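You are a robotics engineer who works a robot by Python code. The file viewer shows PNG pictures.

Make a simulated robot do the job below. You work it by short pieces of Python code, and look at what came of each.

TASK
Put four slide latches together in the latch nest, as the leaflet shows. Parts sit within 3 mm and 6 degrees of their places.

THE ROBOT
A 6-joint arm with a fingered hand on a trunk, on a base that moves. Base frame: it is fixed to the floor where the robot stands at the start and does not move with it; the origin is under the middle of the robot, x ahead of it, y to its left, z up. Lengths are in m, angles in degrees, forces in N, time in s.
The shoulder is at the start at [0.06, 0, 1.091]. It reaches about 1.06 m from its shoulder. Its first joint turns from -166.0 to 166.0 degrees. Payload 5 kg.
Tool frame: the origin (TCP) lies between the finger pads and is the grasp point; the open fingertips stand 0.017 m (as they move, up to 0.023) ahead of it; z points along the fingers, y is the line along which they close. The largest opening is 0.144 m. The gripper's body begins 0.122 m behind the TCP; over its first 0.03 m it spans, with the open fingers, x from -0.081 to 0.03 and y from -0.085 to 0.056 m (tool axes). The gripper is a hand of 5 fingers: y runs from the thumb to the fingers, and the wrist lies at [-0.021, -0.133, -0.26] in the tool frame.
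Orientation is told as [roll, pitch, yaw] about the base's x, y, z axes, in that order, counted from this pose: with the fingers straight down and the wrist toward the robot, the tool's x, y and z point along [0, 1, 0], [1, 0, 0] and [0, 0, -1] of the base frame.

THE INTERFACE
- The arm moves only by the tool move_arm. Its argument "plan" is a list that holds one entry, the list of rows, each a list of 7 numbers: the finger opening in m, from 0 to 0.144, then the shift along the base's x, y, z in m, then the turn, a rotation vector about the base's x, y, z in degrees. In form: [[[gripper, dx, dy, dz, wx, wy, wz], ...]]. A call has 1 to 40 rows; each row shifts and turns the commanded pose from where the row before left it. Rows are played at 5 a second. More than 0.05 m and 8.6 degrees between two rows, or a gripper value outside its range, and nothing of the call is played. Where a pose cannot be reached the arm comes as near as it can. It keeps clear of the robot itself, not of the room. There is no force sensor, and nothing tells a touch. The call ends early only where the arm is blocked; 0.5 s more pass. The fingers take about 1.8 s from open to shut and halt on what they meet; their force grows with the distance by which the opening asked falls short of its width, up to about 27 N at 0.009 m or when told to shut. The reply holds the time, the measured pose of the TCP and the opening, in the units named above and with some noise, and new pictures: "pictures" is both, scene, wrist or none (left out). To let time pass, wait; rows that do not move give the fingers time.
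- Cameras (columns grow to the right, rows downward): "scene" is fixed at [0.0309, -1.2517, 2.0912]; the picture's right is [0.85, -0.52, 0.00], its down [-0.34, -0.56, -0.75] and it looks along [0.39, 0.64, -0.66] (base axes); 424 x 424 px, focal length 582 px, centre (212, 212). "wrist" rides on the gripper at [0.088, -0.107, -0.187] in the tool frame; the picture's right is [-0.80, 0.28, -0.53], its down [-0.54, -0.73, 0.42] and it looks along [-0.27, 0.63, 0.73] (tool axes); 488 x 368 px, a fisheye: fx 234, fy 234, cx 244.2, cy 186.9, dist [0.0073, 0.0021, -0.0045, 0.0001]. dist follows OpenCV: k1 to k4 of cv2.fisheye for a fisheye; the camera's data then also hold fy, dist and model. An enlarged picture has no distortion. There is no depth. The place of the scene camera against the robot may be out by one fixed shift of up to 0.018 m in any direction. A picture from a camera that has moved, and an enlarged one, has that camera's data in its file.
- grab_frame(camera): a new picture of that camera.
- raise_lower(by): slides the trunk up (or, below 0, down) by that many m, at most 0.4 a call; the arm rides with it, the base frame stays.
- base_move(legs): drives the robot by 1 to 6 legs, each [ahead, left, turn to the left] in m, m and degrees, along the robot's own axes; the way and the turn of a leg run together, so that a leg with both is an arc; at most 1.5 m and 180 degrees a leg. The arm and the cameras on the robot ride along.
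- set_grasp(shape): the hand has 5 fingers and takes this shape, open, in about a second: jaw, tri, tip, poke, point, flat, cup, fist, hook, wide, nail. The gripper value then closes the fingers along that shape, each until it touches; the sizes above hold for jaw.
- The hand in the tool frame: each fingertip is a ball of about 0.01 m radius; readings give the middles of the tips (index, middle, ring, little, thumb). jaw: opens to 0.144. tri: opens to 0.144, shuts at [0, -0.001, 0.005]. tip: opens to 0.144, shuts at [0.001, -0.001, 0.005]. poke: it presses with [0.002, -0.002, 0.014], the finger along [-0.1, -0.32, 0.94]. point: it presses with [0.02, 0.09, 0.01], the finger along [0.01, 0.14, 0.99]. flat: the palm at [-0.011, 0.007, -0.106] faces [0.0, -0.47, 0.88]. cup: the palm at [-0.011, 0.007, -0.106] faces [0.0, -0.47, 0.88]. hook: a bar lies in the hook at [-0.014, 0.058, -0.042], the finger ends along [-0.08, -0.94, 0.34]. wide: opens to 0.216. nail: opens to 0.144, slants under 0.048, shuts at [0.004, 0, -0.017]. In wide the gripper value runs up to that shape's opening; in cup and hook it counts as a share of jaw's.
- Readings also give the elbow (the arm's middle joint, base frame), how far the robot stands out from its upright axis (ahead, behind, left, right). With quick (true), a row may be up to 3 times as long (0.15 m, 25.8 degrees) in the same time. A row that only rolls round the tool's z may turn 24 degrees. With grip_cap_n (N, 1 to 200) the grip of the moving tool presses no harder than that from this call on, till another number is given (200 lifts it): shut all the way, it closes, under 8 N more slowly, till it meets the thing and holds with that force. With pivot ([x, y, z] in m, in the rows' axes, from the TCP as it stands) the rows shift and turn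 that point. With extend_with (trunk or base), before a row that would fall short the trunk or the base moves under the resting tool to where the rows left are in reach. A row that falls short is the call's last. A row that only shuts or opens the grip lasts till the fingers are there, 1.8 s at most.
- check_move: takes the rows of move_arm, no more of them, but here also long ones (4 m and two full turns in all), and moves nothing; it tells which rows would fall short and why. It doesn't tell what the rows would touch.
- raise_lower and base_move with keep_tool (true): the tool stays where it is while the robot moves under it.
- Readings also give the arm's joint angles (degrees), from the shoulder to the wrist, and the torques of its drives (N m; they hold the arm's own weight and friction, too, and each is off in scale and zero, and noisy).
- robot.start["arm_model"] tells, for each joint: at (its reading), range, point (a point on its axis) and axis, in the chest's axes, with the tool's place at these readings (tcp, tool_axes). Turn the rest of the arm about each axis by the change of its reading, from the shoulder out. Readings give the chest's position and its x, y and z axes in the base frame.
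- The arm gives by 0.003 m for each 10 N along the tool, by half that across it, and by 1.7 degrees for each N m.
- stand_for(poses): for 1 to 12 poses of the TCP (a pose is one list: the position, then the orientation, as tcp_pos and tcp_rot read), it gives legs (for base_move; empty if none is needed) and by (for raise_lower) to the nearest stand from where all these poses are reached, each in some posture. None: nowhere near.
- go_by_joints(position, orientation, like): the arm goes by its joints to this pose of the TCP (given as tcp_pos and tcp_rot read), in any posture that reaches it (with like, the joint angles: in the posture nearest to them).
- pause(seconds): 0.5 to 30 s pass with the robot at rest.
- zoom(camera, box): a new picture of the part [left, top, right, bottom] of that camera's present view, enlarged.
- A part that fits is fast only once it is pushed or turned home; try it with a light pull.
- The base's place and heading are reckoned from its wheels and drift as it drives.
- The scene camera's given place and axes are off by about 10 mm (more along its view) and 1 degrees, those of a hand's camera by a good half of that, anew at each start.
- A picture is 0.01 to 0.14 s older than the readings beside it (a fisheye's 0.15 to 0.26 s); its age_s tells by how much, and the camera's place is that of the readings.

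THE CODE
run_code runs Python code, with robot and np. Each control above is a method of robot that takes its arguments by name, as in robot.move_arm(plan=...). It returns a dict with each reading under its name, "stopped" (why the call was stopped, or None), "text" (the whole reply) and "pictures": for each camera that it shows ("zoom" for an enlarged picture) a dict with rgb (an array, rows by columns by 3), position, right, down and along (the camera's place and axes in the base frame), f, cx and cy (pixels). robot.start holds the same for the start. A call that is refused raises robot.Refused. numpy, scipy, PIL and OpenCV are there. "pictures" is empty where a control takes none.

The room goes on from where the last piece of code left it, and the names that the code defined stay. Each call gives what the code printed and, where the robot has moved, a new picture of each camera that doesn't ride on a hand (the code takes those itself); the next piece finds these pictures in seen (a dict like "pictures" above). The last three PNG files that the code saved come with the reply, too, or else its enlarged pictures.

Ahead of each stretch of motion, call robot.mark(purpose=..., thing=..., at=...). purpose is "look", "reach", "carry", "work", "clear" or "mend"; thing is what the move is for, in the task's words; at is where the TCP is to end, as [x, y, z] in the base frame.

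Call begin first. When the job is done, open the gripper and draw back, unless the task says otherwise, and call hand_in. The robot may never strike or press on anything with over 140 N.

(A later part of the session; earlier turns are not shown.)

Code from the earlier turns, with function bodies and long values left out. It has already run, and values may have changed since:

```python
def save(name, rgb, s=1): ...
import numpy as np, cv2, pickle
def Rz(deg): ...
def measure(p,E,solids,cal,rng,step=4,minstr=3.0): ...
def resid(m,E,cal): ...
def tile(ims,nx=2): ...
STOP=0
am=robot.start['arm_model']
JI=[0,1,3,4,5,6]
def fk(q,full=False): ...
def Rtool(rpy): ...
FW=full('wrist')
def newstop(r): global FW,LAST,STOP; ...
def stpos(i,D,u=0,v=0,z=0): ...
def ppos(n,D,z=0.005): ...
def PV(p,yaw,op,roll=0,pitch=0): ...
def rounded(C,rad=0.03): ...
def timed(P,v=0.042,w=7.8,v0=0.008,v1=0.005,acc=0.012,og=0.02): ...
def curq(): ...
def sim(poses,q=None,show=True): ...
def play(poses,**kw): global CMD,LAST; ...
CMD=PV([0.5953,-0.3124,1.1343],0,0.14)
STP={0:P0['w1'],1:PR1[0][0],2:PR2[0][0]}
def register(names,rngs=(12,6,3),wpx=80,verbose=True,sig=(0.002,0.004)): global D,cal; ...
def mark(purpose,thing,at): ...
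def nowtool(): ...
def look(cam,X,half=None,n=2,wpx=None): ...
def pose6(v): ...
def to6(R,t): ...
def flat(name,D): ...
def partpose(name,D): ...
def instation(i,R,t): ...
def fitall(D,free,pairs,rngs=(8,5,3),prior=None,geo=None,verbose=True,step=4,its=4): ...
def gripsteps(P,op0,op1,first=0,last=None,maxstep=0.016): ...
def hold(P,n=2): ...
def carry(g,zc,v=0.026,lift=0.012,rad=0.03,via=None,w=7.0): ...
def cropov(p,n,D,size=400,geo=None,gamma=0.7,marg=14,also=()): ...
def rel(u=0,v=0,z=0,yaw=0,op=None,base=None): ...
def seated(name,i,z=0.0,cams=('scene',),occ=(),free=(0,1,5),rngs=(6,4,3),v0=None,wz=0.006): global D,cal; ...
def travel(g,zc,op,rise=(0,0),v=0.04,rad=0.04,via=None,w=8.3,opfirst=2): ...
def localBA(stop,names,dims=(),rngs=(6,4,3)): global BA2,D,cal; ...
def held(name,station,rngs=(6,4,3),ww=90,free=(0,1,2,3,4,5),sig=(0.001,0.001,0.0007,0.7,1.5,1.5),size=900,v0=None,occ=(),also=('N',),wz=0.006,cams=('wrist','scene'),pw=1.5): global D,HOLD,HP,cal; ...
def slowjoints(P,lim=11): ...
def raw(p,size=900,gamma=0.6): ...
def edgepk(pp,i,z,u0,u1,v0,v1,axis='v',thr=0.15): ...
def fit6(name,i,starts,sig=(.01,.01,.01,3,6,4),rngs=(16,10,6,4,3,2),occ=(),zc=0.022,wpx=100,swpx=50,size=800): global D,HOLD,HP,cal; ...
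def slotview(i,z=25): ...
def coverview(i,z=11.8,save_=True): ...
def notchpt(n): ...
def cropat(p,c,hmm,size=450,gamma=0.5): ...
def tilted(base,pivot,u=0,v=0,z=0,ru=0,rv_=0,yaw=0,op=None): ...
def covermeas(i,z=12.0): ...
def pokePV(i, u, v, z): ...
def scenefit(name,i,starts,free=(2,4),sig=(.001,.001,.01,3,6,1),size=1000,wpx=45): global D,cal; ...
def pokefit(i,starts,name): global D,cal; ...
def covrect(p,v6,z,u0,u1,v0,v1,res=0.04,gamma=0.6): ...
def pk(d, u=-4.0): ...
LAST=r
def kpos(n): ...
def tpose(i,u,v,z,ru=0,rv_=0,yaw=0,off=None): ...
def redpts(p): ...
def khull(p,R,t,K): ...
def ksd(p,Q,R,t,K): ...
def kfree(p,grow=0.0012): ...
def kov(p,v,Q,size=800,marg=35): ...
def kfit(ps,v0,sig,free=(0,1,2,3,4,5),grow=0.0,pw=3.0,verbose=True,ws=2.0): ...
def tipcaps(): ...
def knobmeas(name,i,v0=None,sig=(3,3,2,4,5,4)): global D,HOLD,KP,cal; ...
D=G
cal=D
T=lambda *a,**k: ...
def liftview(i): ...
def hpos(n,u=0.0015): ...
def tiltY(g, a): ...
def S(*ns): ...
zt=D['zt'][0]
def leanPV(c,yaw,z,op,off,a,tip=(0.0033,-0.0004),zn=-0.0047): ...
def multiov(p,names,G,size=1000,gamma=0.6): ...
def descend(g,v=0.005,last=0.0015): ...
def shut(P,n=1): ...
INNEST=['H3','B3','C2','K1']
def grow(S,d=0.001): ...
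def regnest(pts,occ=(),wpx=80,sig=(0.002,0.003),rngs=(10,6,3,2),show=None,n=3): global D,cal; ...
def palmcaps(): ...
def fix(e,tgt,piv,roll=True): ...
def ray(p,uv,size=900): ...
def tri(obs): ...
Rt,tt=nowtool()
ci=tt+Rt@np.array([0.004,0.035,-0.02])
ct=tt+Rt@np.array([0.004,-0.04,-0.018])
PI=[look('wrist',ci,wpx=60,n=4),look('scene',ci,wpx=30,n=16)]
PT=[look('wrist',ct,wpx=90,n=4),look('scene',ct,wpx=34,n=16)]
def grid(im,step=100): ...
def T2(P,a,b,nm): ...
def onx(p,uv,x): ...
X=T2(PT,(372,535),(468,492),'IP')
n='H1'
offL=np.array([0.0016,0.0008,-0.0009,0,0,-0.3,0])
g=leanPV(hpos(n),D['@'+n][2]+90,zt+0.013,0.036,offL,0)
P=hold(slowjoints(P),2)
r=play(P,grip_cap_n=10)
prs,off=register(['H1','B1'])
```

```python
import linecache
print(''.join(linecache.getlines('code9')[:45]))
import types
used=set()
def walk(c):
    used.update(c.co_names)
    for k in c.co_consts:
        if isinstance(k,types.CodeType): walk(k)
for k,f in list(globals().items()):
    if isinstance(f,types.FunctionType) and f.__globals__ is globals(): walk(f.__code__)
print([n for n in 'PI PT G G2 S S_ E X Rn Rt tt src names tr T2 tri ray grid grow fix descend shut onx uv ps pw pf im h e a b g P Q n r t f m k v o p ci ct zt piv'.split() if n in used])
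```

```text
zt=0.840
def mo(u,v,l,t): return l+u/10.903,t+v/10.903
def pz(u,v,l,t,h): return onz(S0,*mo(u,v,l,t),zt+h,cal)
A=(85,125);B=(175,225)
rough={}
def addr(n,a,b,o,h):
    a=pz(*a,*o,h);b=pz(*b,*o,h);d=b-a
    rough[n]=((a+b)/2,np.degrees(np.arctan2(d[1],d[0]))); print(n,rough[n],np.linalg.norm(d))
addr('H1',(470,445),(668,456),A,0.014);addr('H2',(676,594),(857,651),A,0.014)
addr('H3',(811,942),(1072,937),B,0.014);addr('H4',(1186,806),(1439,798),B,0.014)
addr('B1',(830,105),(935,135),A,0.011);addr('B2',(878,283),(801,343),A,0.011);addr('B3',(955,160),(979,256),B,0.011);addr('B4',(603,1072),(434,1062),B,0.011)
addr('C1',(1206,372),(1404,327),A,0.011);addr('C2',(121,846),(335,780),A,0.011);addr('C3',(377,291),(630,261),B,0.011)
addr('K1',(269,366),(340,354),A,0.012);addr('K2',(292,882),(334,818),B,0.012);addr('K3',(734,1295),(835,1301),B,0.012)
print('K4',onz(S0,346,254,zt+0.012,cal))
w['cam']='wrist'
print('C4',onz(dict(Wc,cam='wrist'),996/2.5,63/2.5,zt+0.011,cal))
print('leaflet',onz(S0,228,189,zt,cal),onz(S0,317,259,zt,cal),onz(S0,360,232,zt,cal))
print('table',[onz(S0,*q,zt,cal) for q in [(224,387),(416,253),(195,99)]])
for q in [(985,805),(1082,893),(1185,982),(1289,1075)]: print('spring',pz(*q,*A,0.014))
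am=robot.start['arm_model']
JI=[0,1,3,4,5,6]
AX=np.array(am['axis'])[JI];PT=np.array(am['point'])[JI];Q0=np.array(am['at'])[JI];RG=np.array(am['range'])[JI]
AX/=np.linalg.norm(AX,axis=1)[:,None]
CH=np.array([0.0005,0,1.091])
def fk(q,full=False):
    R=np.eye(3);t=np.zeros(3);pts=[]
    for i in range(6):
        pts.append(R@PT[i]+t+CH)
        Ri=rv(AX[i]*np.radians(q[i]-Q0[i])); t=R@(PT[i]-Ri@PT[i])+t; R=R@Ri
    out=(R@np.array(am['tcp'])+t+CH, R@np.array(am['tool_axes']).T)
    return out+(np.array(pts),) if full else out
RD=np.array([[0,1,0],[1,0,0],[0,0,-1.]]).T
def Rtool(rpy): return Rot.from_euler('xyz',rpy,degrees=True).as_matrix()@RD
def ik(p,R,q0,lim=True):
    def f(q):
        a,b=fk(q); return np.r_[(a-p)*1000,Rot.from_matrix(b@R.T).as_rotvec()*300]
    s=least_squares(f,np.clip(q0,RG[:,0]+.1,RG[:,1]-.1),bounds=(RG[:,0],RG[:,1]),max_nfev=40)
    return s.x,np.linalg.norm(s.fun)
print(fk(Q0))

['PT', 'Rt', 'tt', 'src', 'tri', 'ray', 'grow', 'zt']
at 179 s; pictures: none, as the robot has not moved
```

```python
PT=np.array(am['point'])[JI]
print(np.round(fk(curq())[0],4),LAST['tcp_pos'])
n='H1'
g=leanPV(hpos(n),D['@'+n][2]+90,zt+0.013,0.036,offL,0)
P=travel(g,0.910,0.036,opfirst=3); P=hold(slowjoints(P),2); Q,err=sim(P); print(np.round(P[:5],4))
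assert err<1
mark('reach','housing',leanPV(hpos(n),D['@'+n][2]+90,zt-0.004,0.036,offL,0))
r=play(P,grip_cap_n=10); newstop(r)
prs,off=register(['H1','B1']); off=localBA(STOP,['H1'])
print(np.round(D['@H1'],4))
save('a.png',tile([cropov(p,nm,D,700,marg=60) for p,nm in prs],2))
```

```text
[ 0.5607 -0.0056  0.8741] [0.562, -0.0064, 0.8737]
rows 17 ikerr 0.0 max step [ 5.  3.  3.  7.  8. 10.] end q [-34.  18. 122.  67.  14. -89.] min [ -34.    3.  121.   19.   14. -148.] max [  7.  18. 134.  67.  74. -75.]
[[ 0.5612 -0.008   0.8812  6.9838  0.1508 95.3694  0.026 ]
 [ 0.5614 -0.0074  0.8965  6.9687  0.1505 95.2779  0.026 ]
 [ 0.5695  0.0102  0.9085  6.5302  0.141  92.6129  0.026 ]
 [ 0.5829  0.0397  0.91    5.7985  0.1252 88.1655  0.031 ]
 [ 0.599   0.0749  0.91    4.9236  0.1063 82.8477  0.036 ]]
t 183.0 tcp-cmd mm [ 1.   2.1 -0.7] rot [-0.2  0.3 -0.1] open 0.0336 tips [0.0033, 0.0283, -0.016] [0.0022, -0.0288, -0.0179]
stop 81 tcp [0.6904, 0.2751, 0.8624] [-0.2, 0.3, 52.8] open 0.0336 cam in tool [  87.355  -107.3301 -187.4467]
H1/w:393/396:0.22 B1/w:10/43:0.76
stopcorr [-0.4 -3.4 -2.2 10.7 -6.3  2.5] true-cmd [ 2.05  1.34 -1.24 -0.06 -0.67 -0.03]
H1/w:393/395:0.24 B1/w:8/45:0.58
stopcorr [-0.4 -3.4 -2.2 10.8 -6.3  2.2] true-cmd [ 2.05  1.34 -1.23 -0.06 -0.67 -0.05]
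[  0.687    0.2764 -37.3986]
at 183 s; pictures: scene, a.png
```

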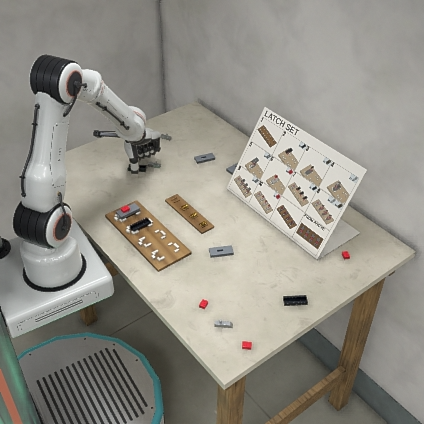

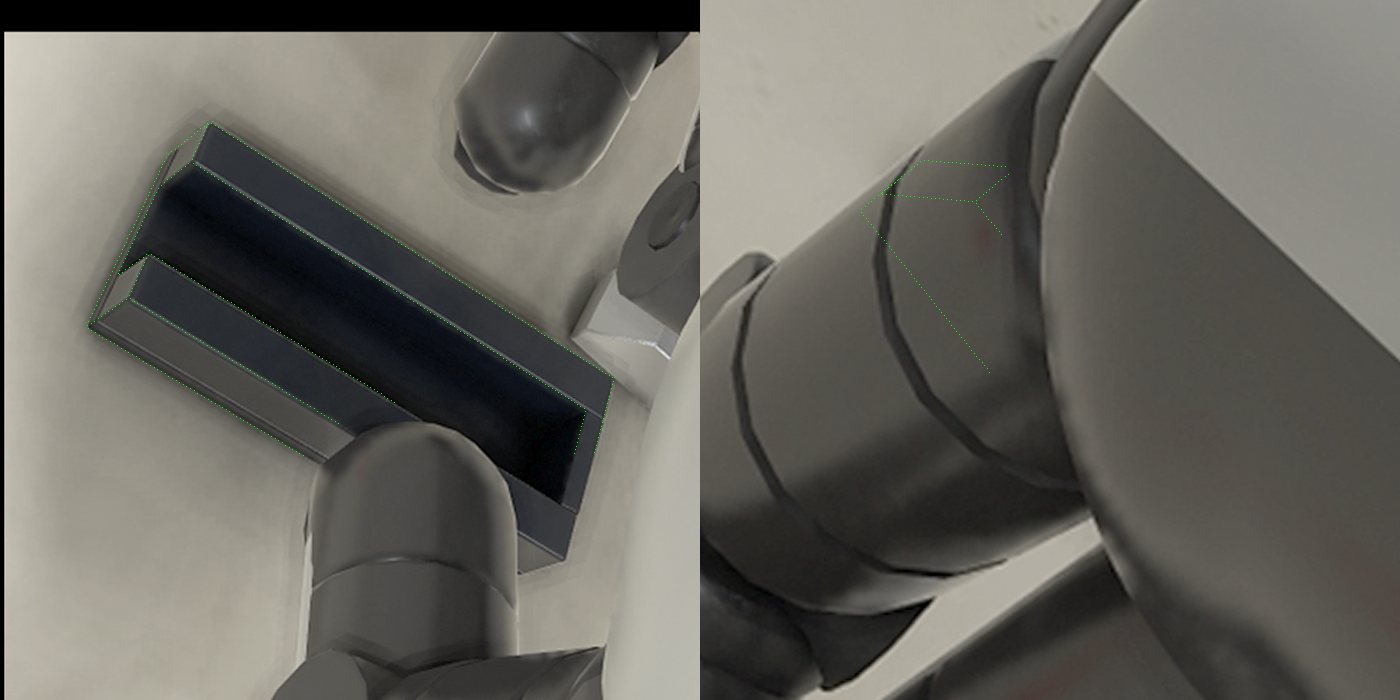

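```python
off2=off.copy(); off2[2]=-0.0011
g=leanPV(hpos('H1'),D['@H1'][2]+90,zt-0.0036,0.036,off2,0); print(np.round((g-CMD)*[1000,1000,1000,1,1,1,1],1))
P=shut(descend(g),2); sim(P)
r=play(P,grip_cap_n=10); newstop(r)
D['stop',STOP]=D['stop',STOP-1].copy(); STP[STOP]=FW
D['#H1']=np.r_[ppos('H1',D,0),0,0,D['@H1'][2]]
Rt,tt=nowtool(); Rp,tp=partpose('H1',D); HOLD=(Rt.T@Rp,Rt.T@(tp-tt)); print('in tool',np.round(HOLD[1]*1000,1))
held('H1',None,ww=100,also=('B2',),cams=('wrist',))
print('in tool',np.round(HOLD[1]*1000,1))
```

```text
[ -0.5  -0.5 -16.4   0.    0.   -0.3   0. ]
rows 7 ikerr 0.0 max step [0. 0. 0. 4. 0. 4.] end q [-34.  20. 122.  77.  13. -99.] min [-34.  18. 122.  65.  13. -99.] max [-34.  20. 122.  77.  14. -87.]
t 185.8 tcp-cmd mm [0.4 1.7 0.3] rot [-0.2  0.3 -0.3] open 0.0206 tips [0.004, 0.019, -0.0162] [0.0023, -0.0238, -0.0187]
stop 82 tcp [0.6894, 0.2742, 0.847] [-0.2, 0.3, 52.3] open 0.0206 cam in tool [  86.7149 -107.553  -186.4432]
in tool [ 5.5  0.9 -3.9]
H1/w:363/400:0.56
change [-0.53 -1.35 -0.36  1.52 -0.95 -1.2 ]
in tool [ 5.1 -0.5 -3.5]
at 186 s; pictures: scene, b.png
```

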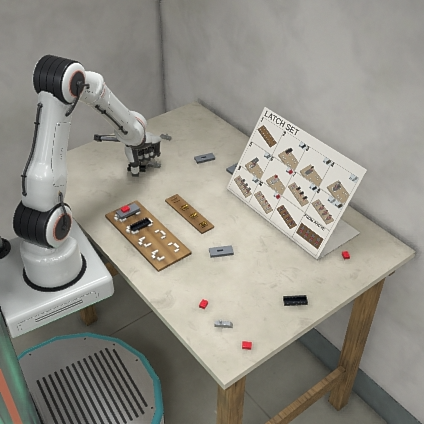

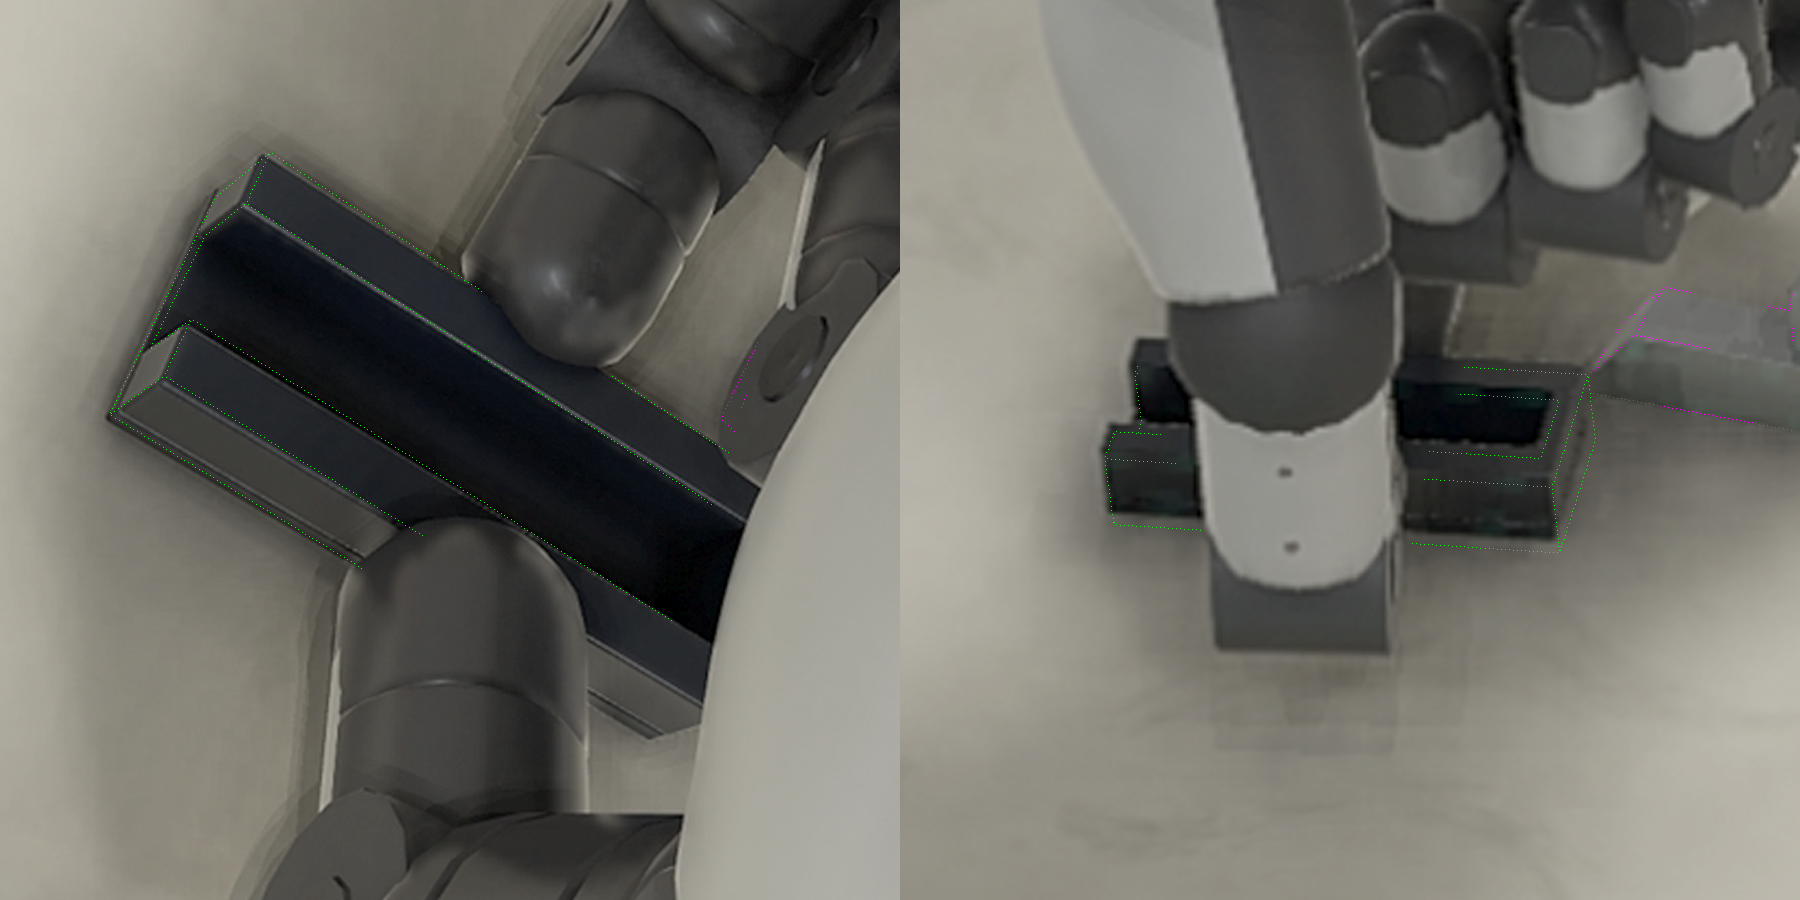

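```python
held('H1',None,ww=100,also=(),cams=('wrist',),rngs=(10,6,4,3,2),sig=(0.002,0.002,0.0007,1,1.5,2.5))
print('in tool',np.round(HOLD[1]*1000,1),np.round(to6(Rtool([0,0,90])@HOLD[0],HOLD[1])[3:],2))
HOLD=(HOLD[0],np.array([HOLD[1][0],-0.0004,-0.0027]))
offN=np.array([0.0019,0.0011,-0.0004,0,0,-0.35,0])
g=tpose(2,-0.4,0.7,9,4.5); print(np.round(g,4))
P=hold(carry(g,0.890,via=[PV([0.635,0.02,0.890],83,0,*(0.6*g[3:5]+0.4*CMD[3:5]))],rad=0.04,v=0.028),2); P[:,6]=0; Q,err=sim(P); assert err<1
mark('carry','housing',tpose(2,-0.4,0,0))
r=play(P); newstop(r)
prs,off=regnest([(2,-35,0),(3,-35,0),(1,-38,-5),(3,28,-8)],occ=['H1'],wpx=62)
Rt,tt=nowtool(); e=instation(2,Rt@HOLD[0],tt+Rt@HOLD[1]); print('expected',np.round(e,2))
```

```text
H1/w:389/403:0.23
change [-0.16 -0.36  0.15 -0.58 -1.45 -0.13]
in tool [ 5.  -0.8 -3.7] [ 0.42 -2.27 -1.12]
[ 0.5685 -0.0734  0.867   2.1851 -4.121  97.508   0.    ]
rows 23 ikerr 0.0 max step [ 4.  3.  2.  8.  5. 10.] end q [  20.   12.  132.   17.   77. -165.] min [ -34.    8.  122.   17.   13. -165.] max [ 20.  20. 132.  75.  79. -82.]
t 190.6 tcp-cmd mm [ 0.4  1.  -0.5] rot [ 0.3  0.2 -0.4] open 0.0187 tips [0.0043, 0.019, -0.0148] [0.0027, -0.0226, -0.0173]
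stop 83 tcp [0.5689, -0.0724, 0.8665] [2.5, -3.9, 97.1] open 0.0187 cam in tool [  87.9179 -107.4361 -187.2928]
N/w:631/692:0.41 N/w:605/631:0.36 N/w:720/758:0.41 N/w:329/389:0.57
stopcorr [ 1.7  0.6  1.4 -5.6  7.9  0.8] true-cmd [ 0.63  0.67  0.04  0.65  0.33 -0.41]
expected [-1.67  0.42  9.49  4.16  0.64 -0.04]
at 191 s; pictures: scene, b.png
```

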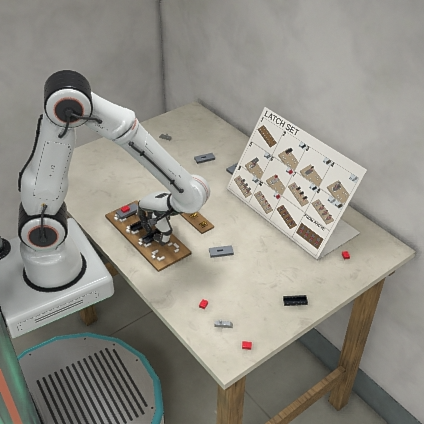

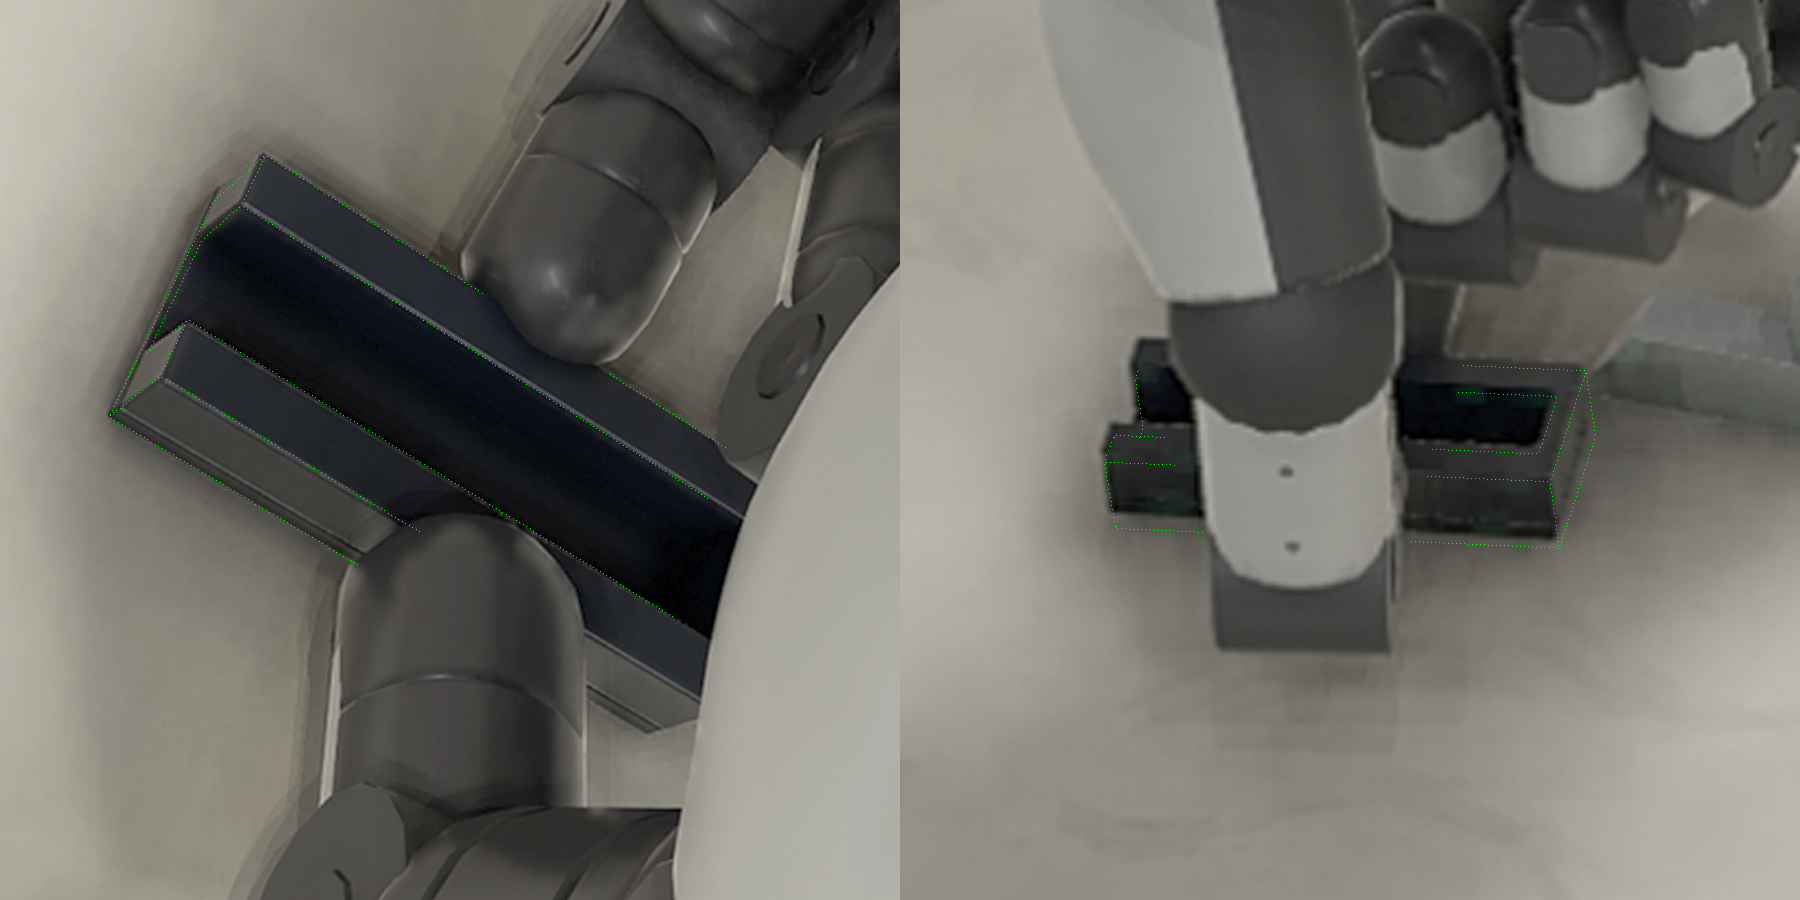

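```python
D['#H1']=to6(Rt@HOLD[0],tt+Rt@HOLD[1])
def fit6b(name,i,e,sig=(.004,.004,.003,2.5,4,3),rngs=(12,8,5,3,2),zc=0.012,uc=-0.008,wpx=100,swpx=50,occ=(),size=800,show='a.png',its=2,n=(4,10)):
    """two-camera pose of the held part, from the start e=(u,v,z,ru,rv,yaw)"""
    global D,cal,HP,HOLD
    HP=[look('wrist',stpos(i,D,u=uc,z=zc),wpx=wpx,n=n[0]),look('scene',stpos(i,D,z=zc),wpx=swpx,n=n[1])]
    for p in HP: p['occ']=[s for o in occ for s in flat(o,D)[1]]
    Rn=Rz(D['@N'][2]); R,t=pose6(np.array(e,float)*[.001,.001,.001,1,1,1]); v0=to6(Rn@R,stpos(i,D)+Rn@t)
    G=dict(D); G['#'+name]=v0.copy()
    for it in range(its):
        G=fitall(G,[('#'+name,[0,1,2,3,4,5])],[(p,name) for p in HP],rngs if it==0 else (5,3,2),step=3,prior=lambda G:(G['#'+name]-v0)/np.array(sig),verbose=it==its-1)
    D=G; cal=D; Rt,tt=nowtool(); Rp,tp=partpose(name,D); HOLD=(Rt.T@Rp,Rt.T@(tp-tt)); e=instation(i,Rp,tp)
    print('in station',np.round(e,2),'in tool',np.round(HOLD[1]*1000,1))
    if show: save(show,tile([cropov(p,name,G,size,gamma=0.7,marg=30) for p in HP],2))
    return e
e=fit6b('H1',2,e)
```

```text
H1/w:212/393:0.57 H1/s:120/214:0.63
in station [ 4.2  10.61 -6.12  0.91 -8.14 -4.59] in tool [-1.9  8.6 13.2]
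at 191 s; pictures: a.png
```

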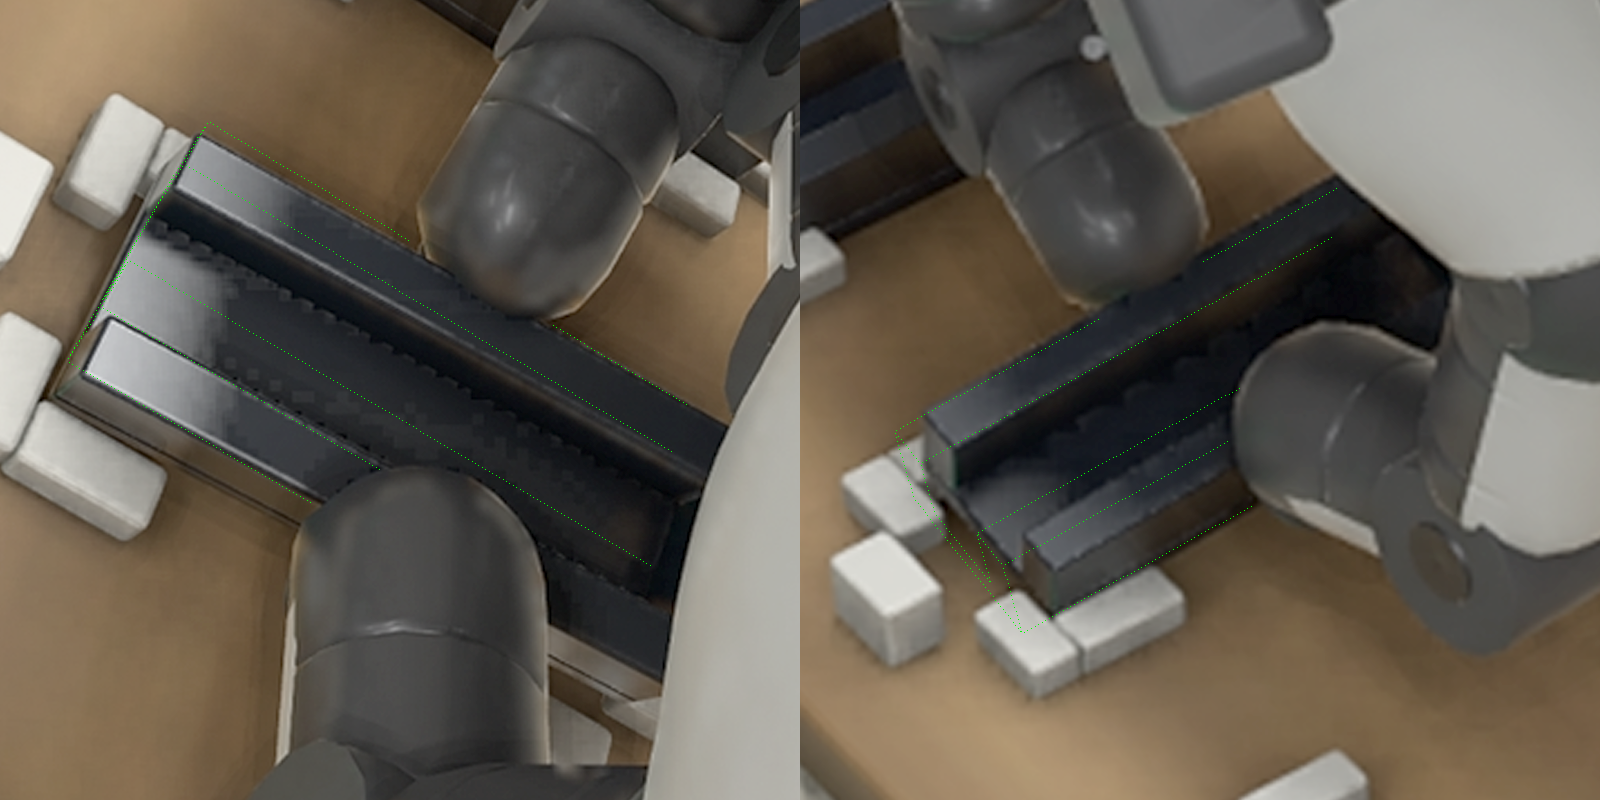

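```python
def multifit(name,i,starts,sig=(.002,.002,.002,2.5,4,3),rngs=(8,5,3,2),size=800,show='a.png',ps=None):
    global D,cal,HOLD
    ps=HP if ps is None else ps; Rn=Rz(D['@N'][2]); out=[]
    for e in starts:
        R,t=pose6(np.array(e,float)*[.001,.001,.001,1,1,1]); v0=to6(Rn@R,stpos(i,D)+Rn@t); G=dict(D); G['#'+name]=v0.copy()
        G=fitall(G,[('#'+name,[0,1,2,3,4,5])],[(p,name) for p in ps],rngs,step=3,prior=lambda G:(G['#'+name]-v0)/np.array(sig),verbose=False)
        E,SS=flat(name,G); sc=0
        for p in ps:
            m=measure(p,E,SS+p.get('occ',[]),G,2,3); r=resid(m,E,G) if len(m['ii']) else np.array([9.]); sc+=np.sum(np.exp(-(r/0.7)**2))/max(m['ntot'],1)
        out.append((sc,G['#'+name].copy()))
    out.sort(key=lambda a:-a[0])
    for sc,v in out[:4]: print(round(sc,2),np.round(instation(i,*pose6(v)),2))
    D['#'+name]=out[0][1]; cal=D; Rt,tt=nowtool(); Rp,tp=partpose(name,D); HOLD=(Rt.T@Rp,Rt.T@(tp-tt)); print('in tool',np.round(HOLD[1]*1000,1))
    if show: save(show,tile([cropov(p,name,D,size,gamma=0.7,marg=30) for p in ps],2))
    return instation(i,Rp,tp)
e=multifit('H1',2,[(u,0.5,z,ro,pi,0) for u in (0,1.5) for z in (6,8) for ro in (4,8) for pi in (-4,-7)])
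```

```text
1.37 [ 1.11  2.61  5.08 14.27 -4.01  0.96]
1.37 [ 1.1   2.59  5.11 14.3  -4.01  0.95]
1.37 [ 1.07  2.6   5.1  14.31 -3.95  0.99]
1.35 [ 1.21  2.56  5.13 14.23 -4.32  0.79]
in tool [1.9 1.4 1.7]
at 191 s; pictures: a.png
```

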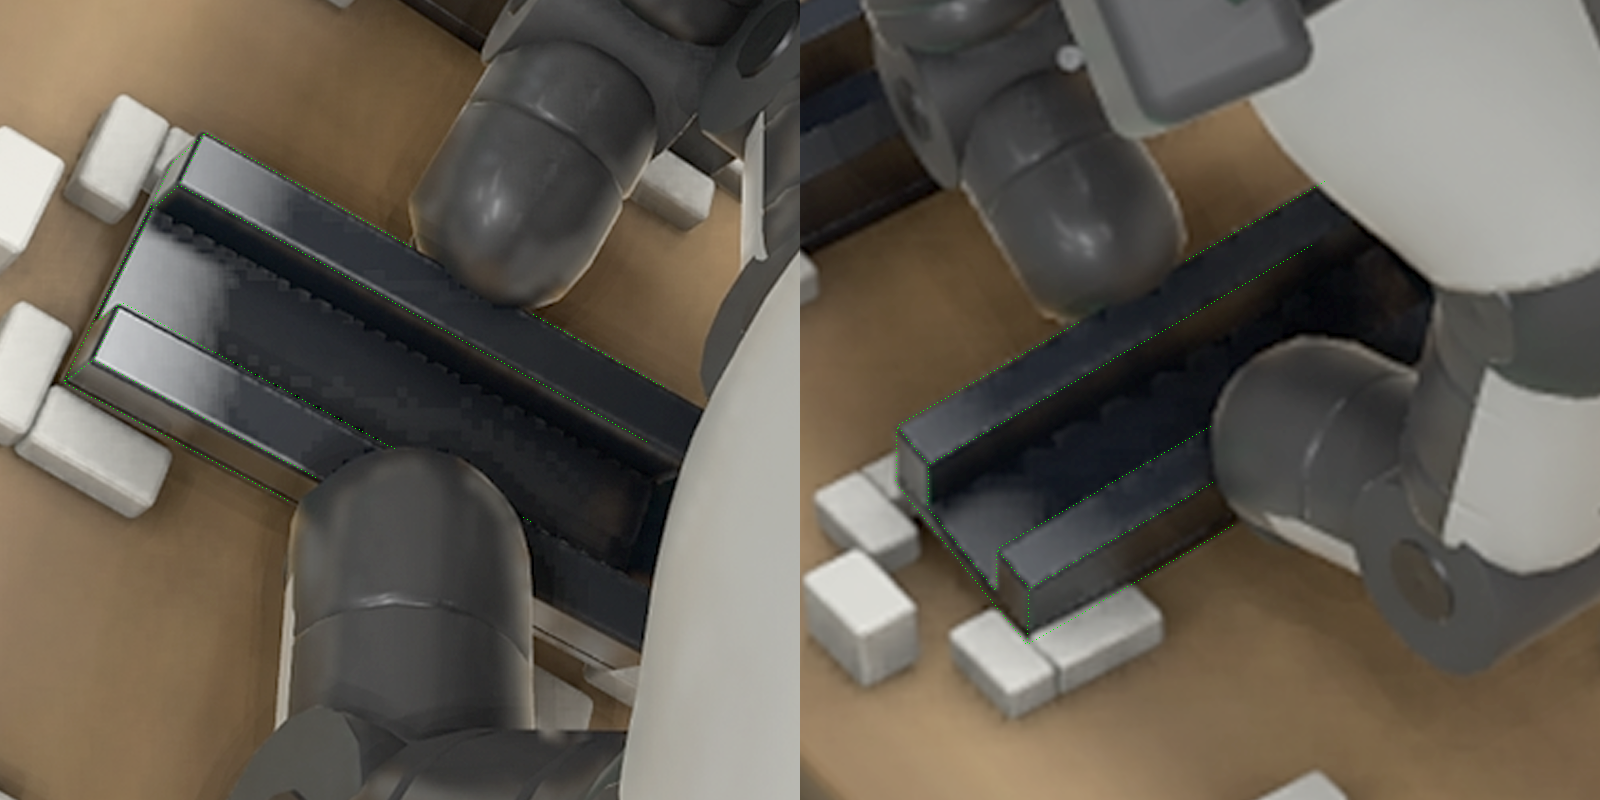

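```python
piv=partpose('H1',D)[1]-off[:3]
T=[(0.4,2.2,6.0,14,-4,0.9),(-0.2,1.2,5.6,13,-3.2,0.6),(-0.2,0.4,4.4,11.5,-2,0.3),(-0.2,0.1,3.2,9.5,-1,0.1),(-0.2,0.0,2.0,7.5,-0.5,0),(-0.2,0.0,1.0,6,0,0)]
P=hold(np.array([fix(e,t,piv) for t in T]),2); Q,err=sim(P); print(np.round(P[-1],4)); assert err<1
mark('carry','housing',P[-1])
r=play(P); newstop(r)
prs,off=regnest([(2,-35,0),(3,-35,0),(1,-38,-5),(3,28,-8)],occ=['H1'],wpx=62)
HP=[look('wrist',stpos(2,D,u=-0.008,z=0.008),wpx=100,n=4),look('scene',stpos(2,D,z=0.008),wpx=50,n=10)]
for p in HP: p['occ']=[]
e=multifit('H1',2,[(0,0,z,ro,pi,0) for z,ro in ((0.5,2),(1.5,6),(3,10)) for pi in (-3,0,3)])
```

```text
rows 8 ikerr 0.0 max step [1. 1. 0. 1. 2. 3.] end q [  14.   11.  132.   14.   71. -151.] min [  14.   11.  132.   14.   71. -164.] max [  20.   12.  132.   18.   76. -151.]
[ 0.5675 -0.0759  0.863   6.3402  4.0845 96.5449  0.    ]
t 192.3 tcp-cmd mm [ 2.   0.1 -0.1] rot [ 0.2  0.1 -0.4] open 0.0191 tips [0.0043, 0.019, -0.0148] [0.0027, -0.0226, -0.0173]
stop 84 tcp [0.5695, -0.0758, 0.8629] [6.5, 4.2, 96.1] open 0.0191 cam in tool [  87.7618 -106.6843 -187.6857]
N/w:603/621:0.47 N/w:618/626:0.53 N/w:723/739:0.73 N/w:332/390:0.31
stopcorr [-1.2  1.   0.4  0.3 -4.1 -0.9] true-cmd [ 1.77  1.82  1.04 -0.18  0.02 -0.51]
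1.43 [ 1.73  0.75  2.81  4.15 -4.07  0.48]
1.43 [ 1.74  0.76  2.81  4.2  -4.08  0.48]
1.39 [ 1.61  0.49  3.27  4.07 -5.24 -0.07]
1.39 [ 1.66  0.5   3.3   4.18 -5.34 -0.11]
in tool [1.4 1.1 0.8]
at 192 s; pictures: scene, a.png
```

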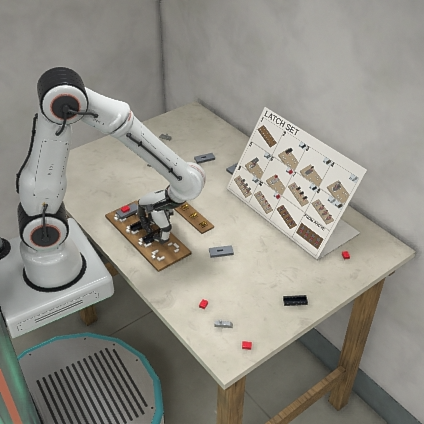

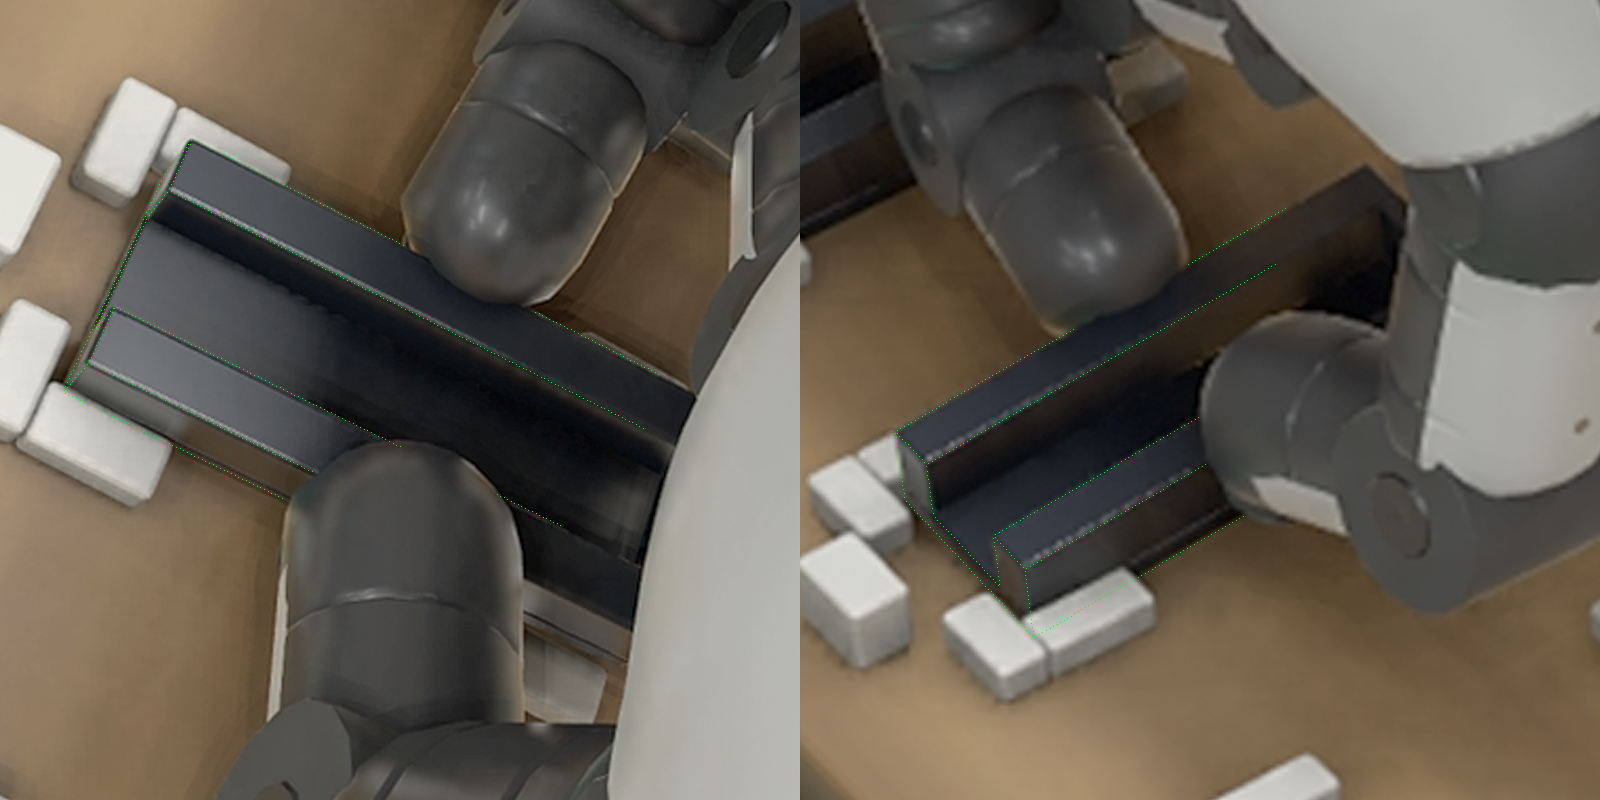

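```python
b=CMD.copy()
P=hold(np.array([rel(-0.8,-0.2,0.9,base=b),rel(-2.0,-0.5,0.9,base=b),rel(-2.7,-0.6,0.5,base=b),rel(-2.7,-0.6,-0.6,base=b),rel(-2.2,-0.6,-2.0,base=b)]),2)
r=play(P); newstop(r)
prs,off=regnest([(2,-35,0),(3,-35,0),(1,-38,-5),(3,28,-8)],occ=['H1'],wpx=62)
HP=[look('wrist',stpos(2,D,u=-0.008,z=0.008),wpx=100,n=4),look('scene',stpos(2,D,z=0.008),wpx=50,n=10)]
for p in HP: p['occ']=[]
e=multifit('H1',2,[(u,0,z,ro,pi,0) for u in (0,1) for z,ro,pi in ((0.3,1,0),(1,4,0),(2.5,3,-4))])
```

```text
t 193.8 tcp-cmd mm [1.4 2.4 0.8] rot [ 0.1  0.  -0.2] open 0.0185 tips [0.0043, 0.019, -0.0148] [0.0027, -0.0226, -0.0173]
stop 85 tcp [0.5668, -0.0743, 0.8618] [6.4, 4.1, 96.3] open 0.0185 cam in tool [  87.2286 -106.8732 -186.7997]
N/w:579/609:0.52 N/w:612/618:0.47 N/w:703/721:0.35 N/w:346/399:0.35
stopcorr [-0.5 -0.4  0.7 -1.5 -3.1 -0.1] true-cmd [ 2.24  2.22  1.15 -0.15 -0.05 -0.49]
1.3 [ 0.04  0.22  1.51  5.66 -1.85 -0.85]
1.3 [ 0.04  0.21  1.51  5.66 -1.85 -0.85]
1.3 [ 0.03  0.21  1.53  5.67 -1.88 -0.85]
1.3 [ 0.04  0.21  1.53  5.69 -1.92 -0.87]
in tool [1.4 0.8 0.3]
at 194 s; pictures: scene, a.png
```

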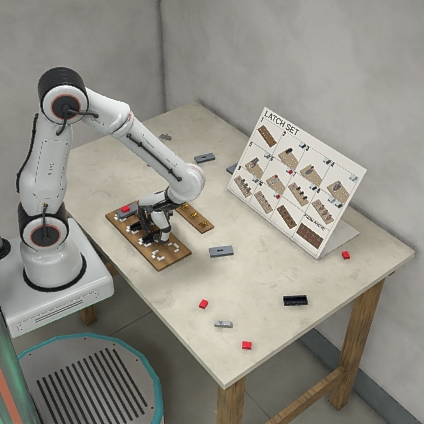

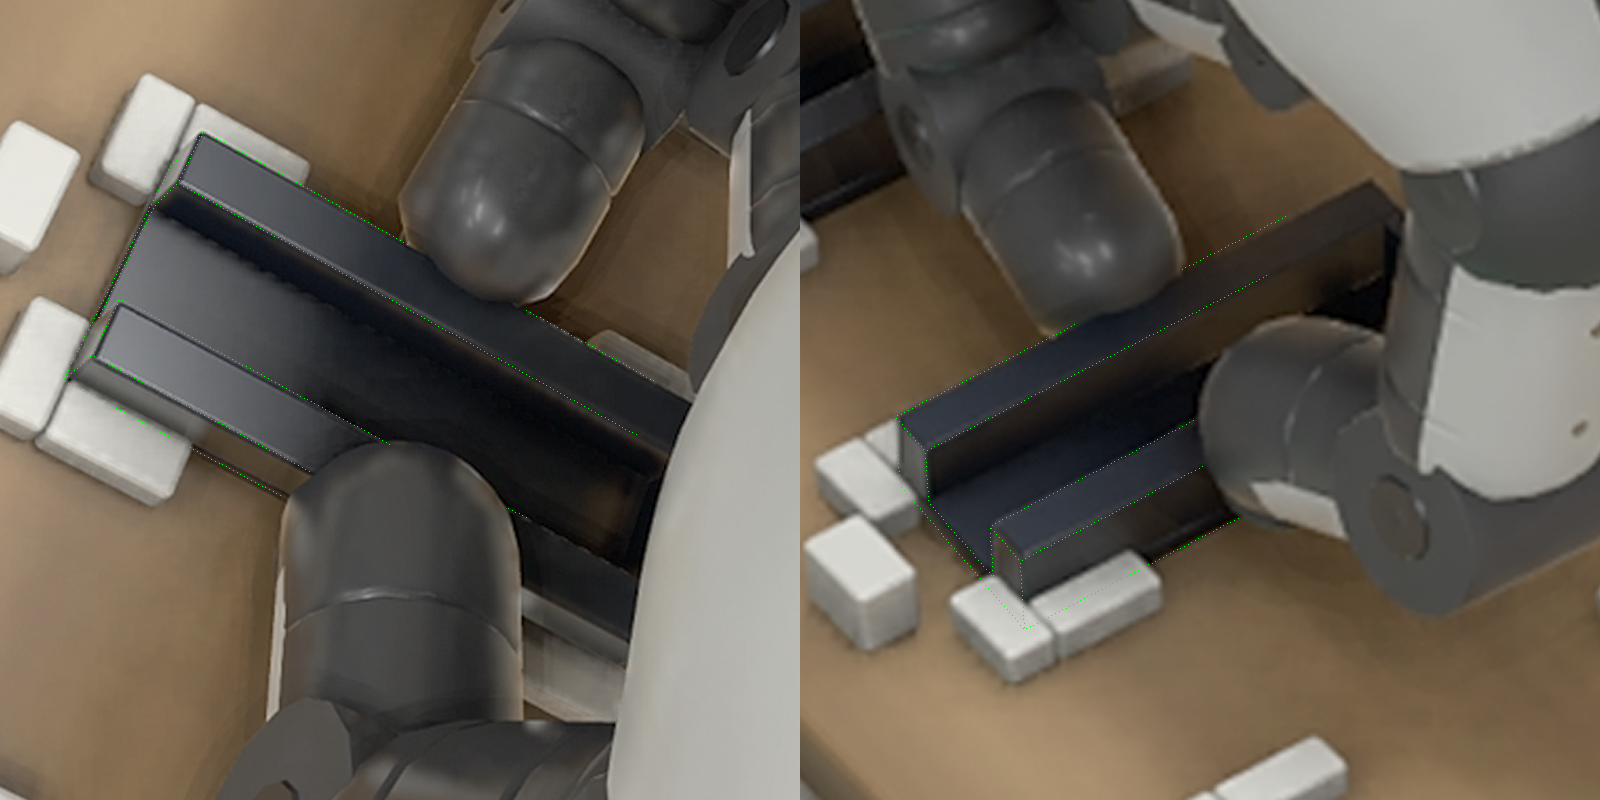

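```python
b=CMD.copy()
P0=np.array([rel(0,-0.6,1.4,base=b),rel(0,-1.4,2.0,op=0.027,base=b),rel(0,-1.4,4.5,op=0.027,base=b),rel(0,-1.2,11,op=0.027,base=b)])
n='H4'; offR=np.array([0.0005,0.0003,-0.0008,0,0,-0.4,0])
g=leanPV(hpos(n),D['@'+n][2]+90,zt+0.013,0.036,offR,0)
def after(P0,f):
    """plan with f() as if the rows P0 had been played"""
    global CMD
    c=CMD; CMD=P0[-1].copy()
    try: P=f()
    finally: CMD=c
    return np.r_[P0,P]
def travel2(g,zc,op,v=0.04,rad=0.04,via=None,w=8.0,opfirst=1,v0=0.016):
    a=CMD.copy(); a[2]=zc; b=g.copy(); b[2]=max(zc,g[2]+0.01)
    P=timed(rounded([CMD,a]+(via or [])+[b,g],rad),v=v,w=w,v0=v0,v1=0.003,acc=0.009)
    return gripsteps(P,CMD[6],op,first=opfirst) if abs(op-CMD[6])>=0.004 else np.c_[P[:,:6],np.full(len(P),CMD[6])]
P=hold(after(P0,lambda:travel2(g,0.895,0.036)),2); Q,err=sim(P); assert err<1; print(np.round(P[:8],4))
mark('clear','housing',P0[-1]); 
r=play(P[:5]) if False else None
mark('reach','housing',leanPV(hpos(n),D['@'+n][2]+90,zt-0.005,0.036,offR,0))
r=play(P,grip_cap_n=10); newstop(r)
prs,off=register(['H4']); off=localBA(STOP,['H4'])
print(np.round(D['@H4'],4))
seated('H1',2); ps2=look('scene',stpos(1,D,z=0.012),wpx=80,n=12); ps2['caps']=[]
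save('a.png',np.hstack([cropov(prs[0][0],n,D,900,marg=60),multiov(ps2,['H3','C2','K1','H2','H1'],D,900)[:900,:900]]))
```

```text
rows 24 ikerr 0.0 max step [4. 4. 7. 1. 2. 1.] end q [  47.   59.   53.    4.  100. -149.] min [  14.    8.   53.    3.   70. -156.] max [  47.   59.  132.   14.  102. -149.]
[[ 0.5654 -0.0773  0.8624  6.3402  4.0845 96.5449  0.    ]
 [ 0.5655 -0.0781  0.863   6.3402  4.0845 96.5449  0.027 ]
 [ 0.5655 -0.0781  0.8655  6.3402  4.0845 96.5449  0.027 ]
 [ 0.5655 -0.0779  0.872   6.3402  4.0845 96.5449  0.027 ]
 [ 0.5655 -0.078   0.884   6.3399  4.0843 96.5431  0.027 ]
 [ 0.5735 -0.0926  0.8936  6.1136  3.9385 95.3101  0.0315]
 [ 0.5873 -0.1181  0.895   5.7208  3.6855 93.1703  0.036 ]
 [ 0.6051 -0.1506  0.895   5.2187  3.362  90.4346  0.036 ]]
t 199.6 tcp-cmd mm [1.  0.4 0.3] rot [ 0.1 -0.1 -0.3] open 0.0355 tips [0.0027, 0.0276, -0.0162] [0.0029, -0.029, -0.0181]
stop 86 tcp [0.7901, -0.4886, 0.8633] [0.1, -0.1, 61.7] open 0.0355 cam in tool [  86.1461 -105.8511 -186.635 ]
H4/w:194/386:0.35
stopcorr [ -1.  -12.8  -4.8  68.4  -6.9  17.3] true-cmd [ 2.37  3.44  0.24  1.53 -3.92  0.65]
H4/w:182/391:0.06
stopcorr [-6.4 -2.3 12.2  3.   1.1 -1. ] true-cmd [-3.37 -0.69 12.13  0.18 -0.39 -0.34]
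[  0.7852  -0.4867 -28.4049]
H1/s:200/208:0.15
H1 in station [-0.27  0.19  0.    0.    0.    0.07]
at 200 s; pictures: scene, a.png
```

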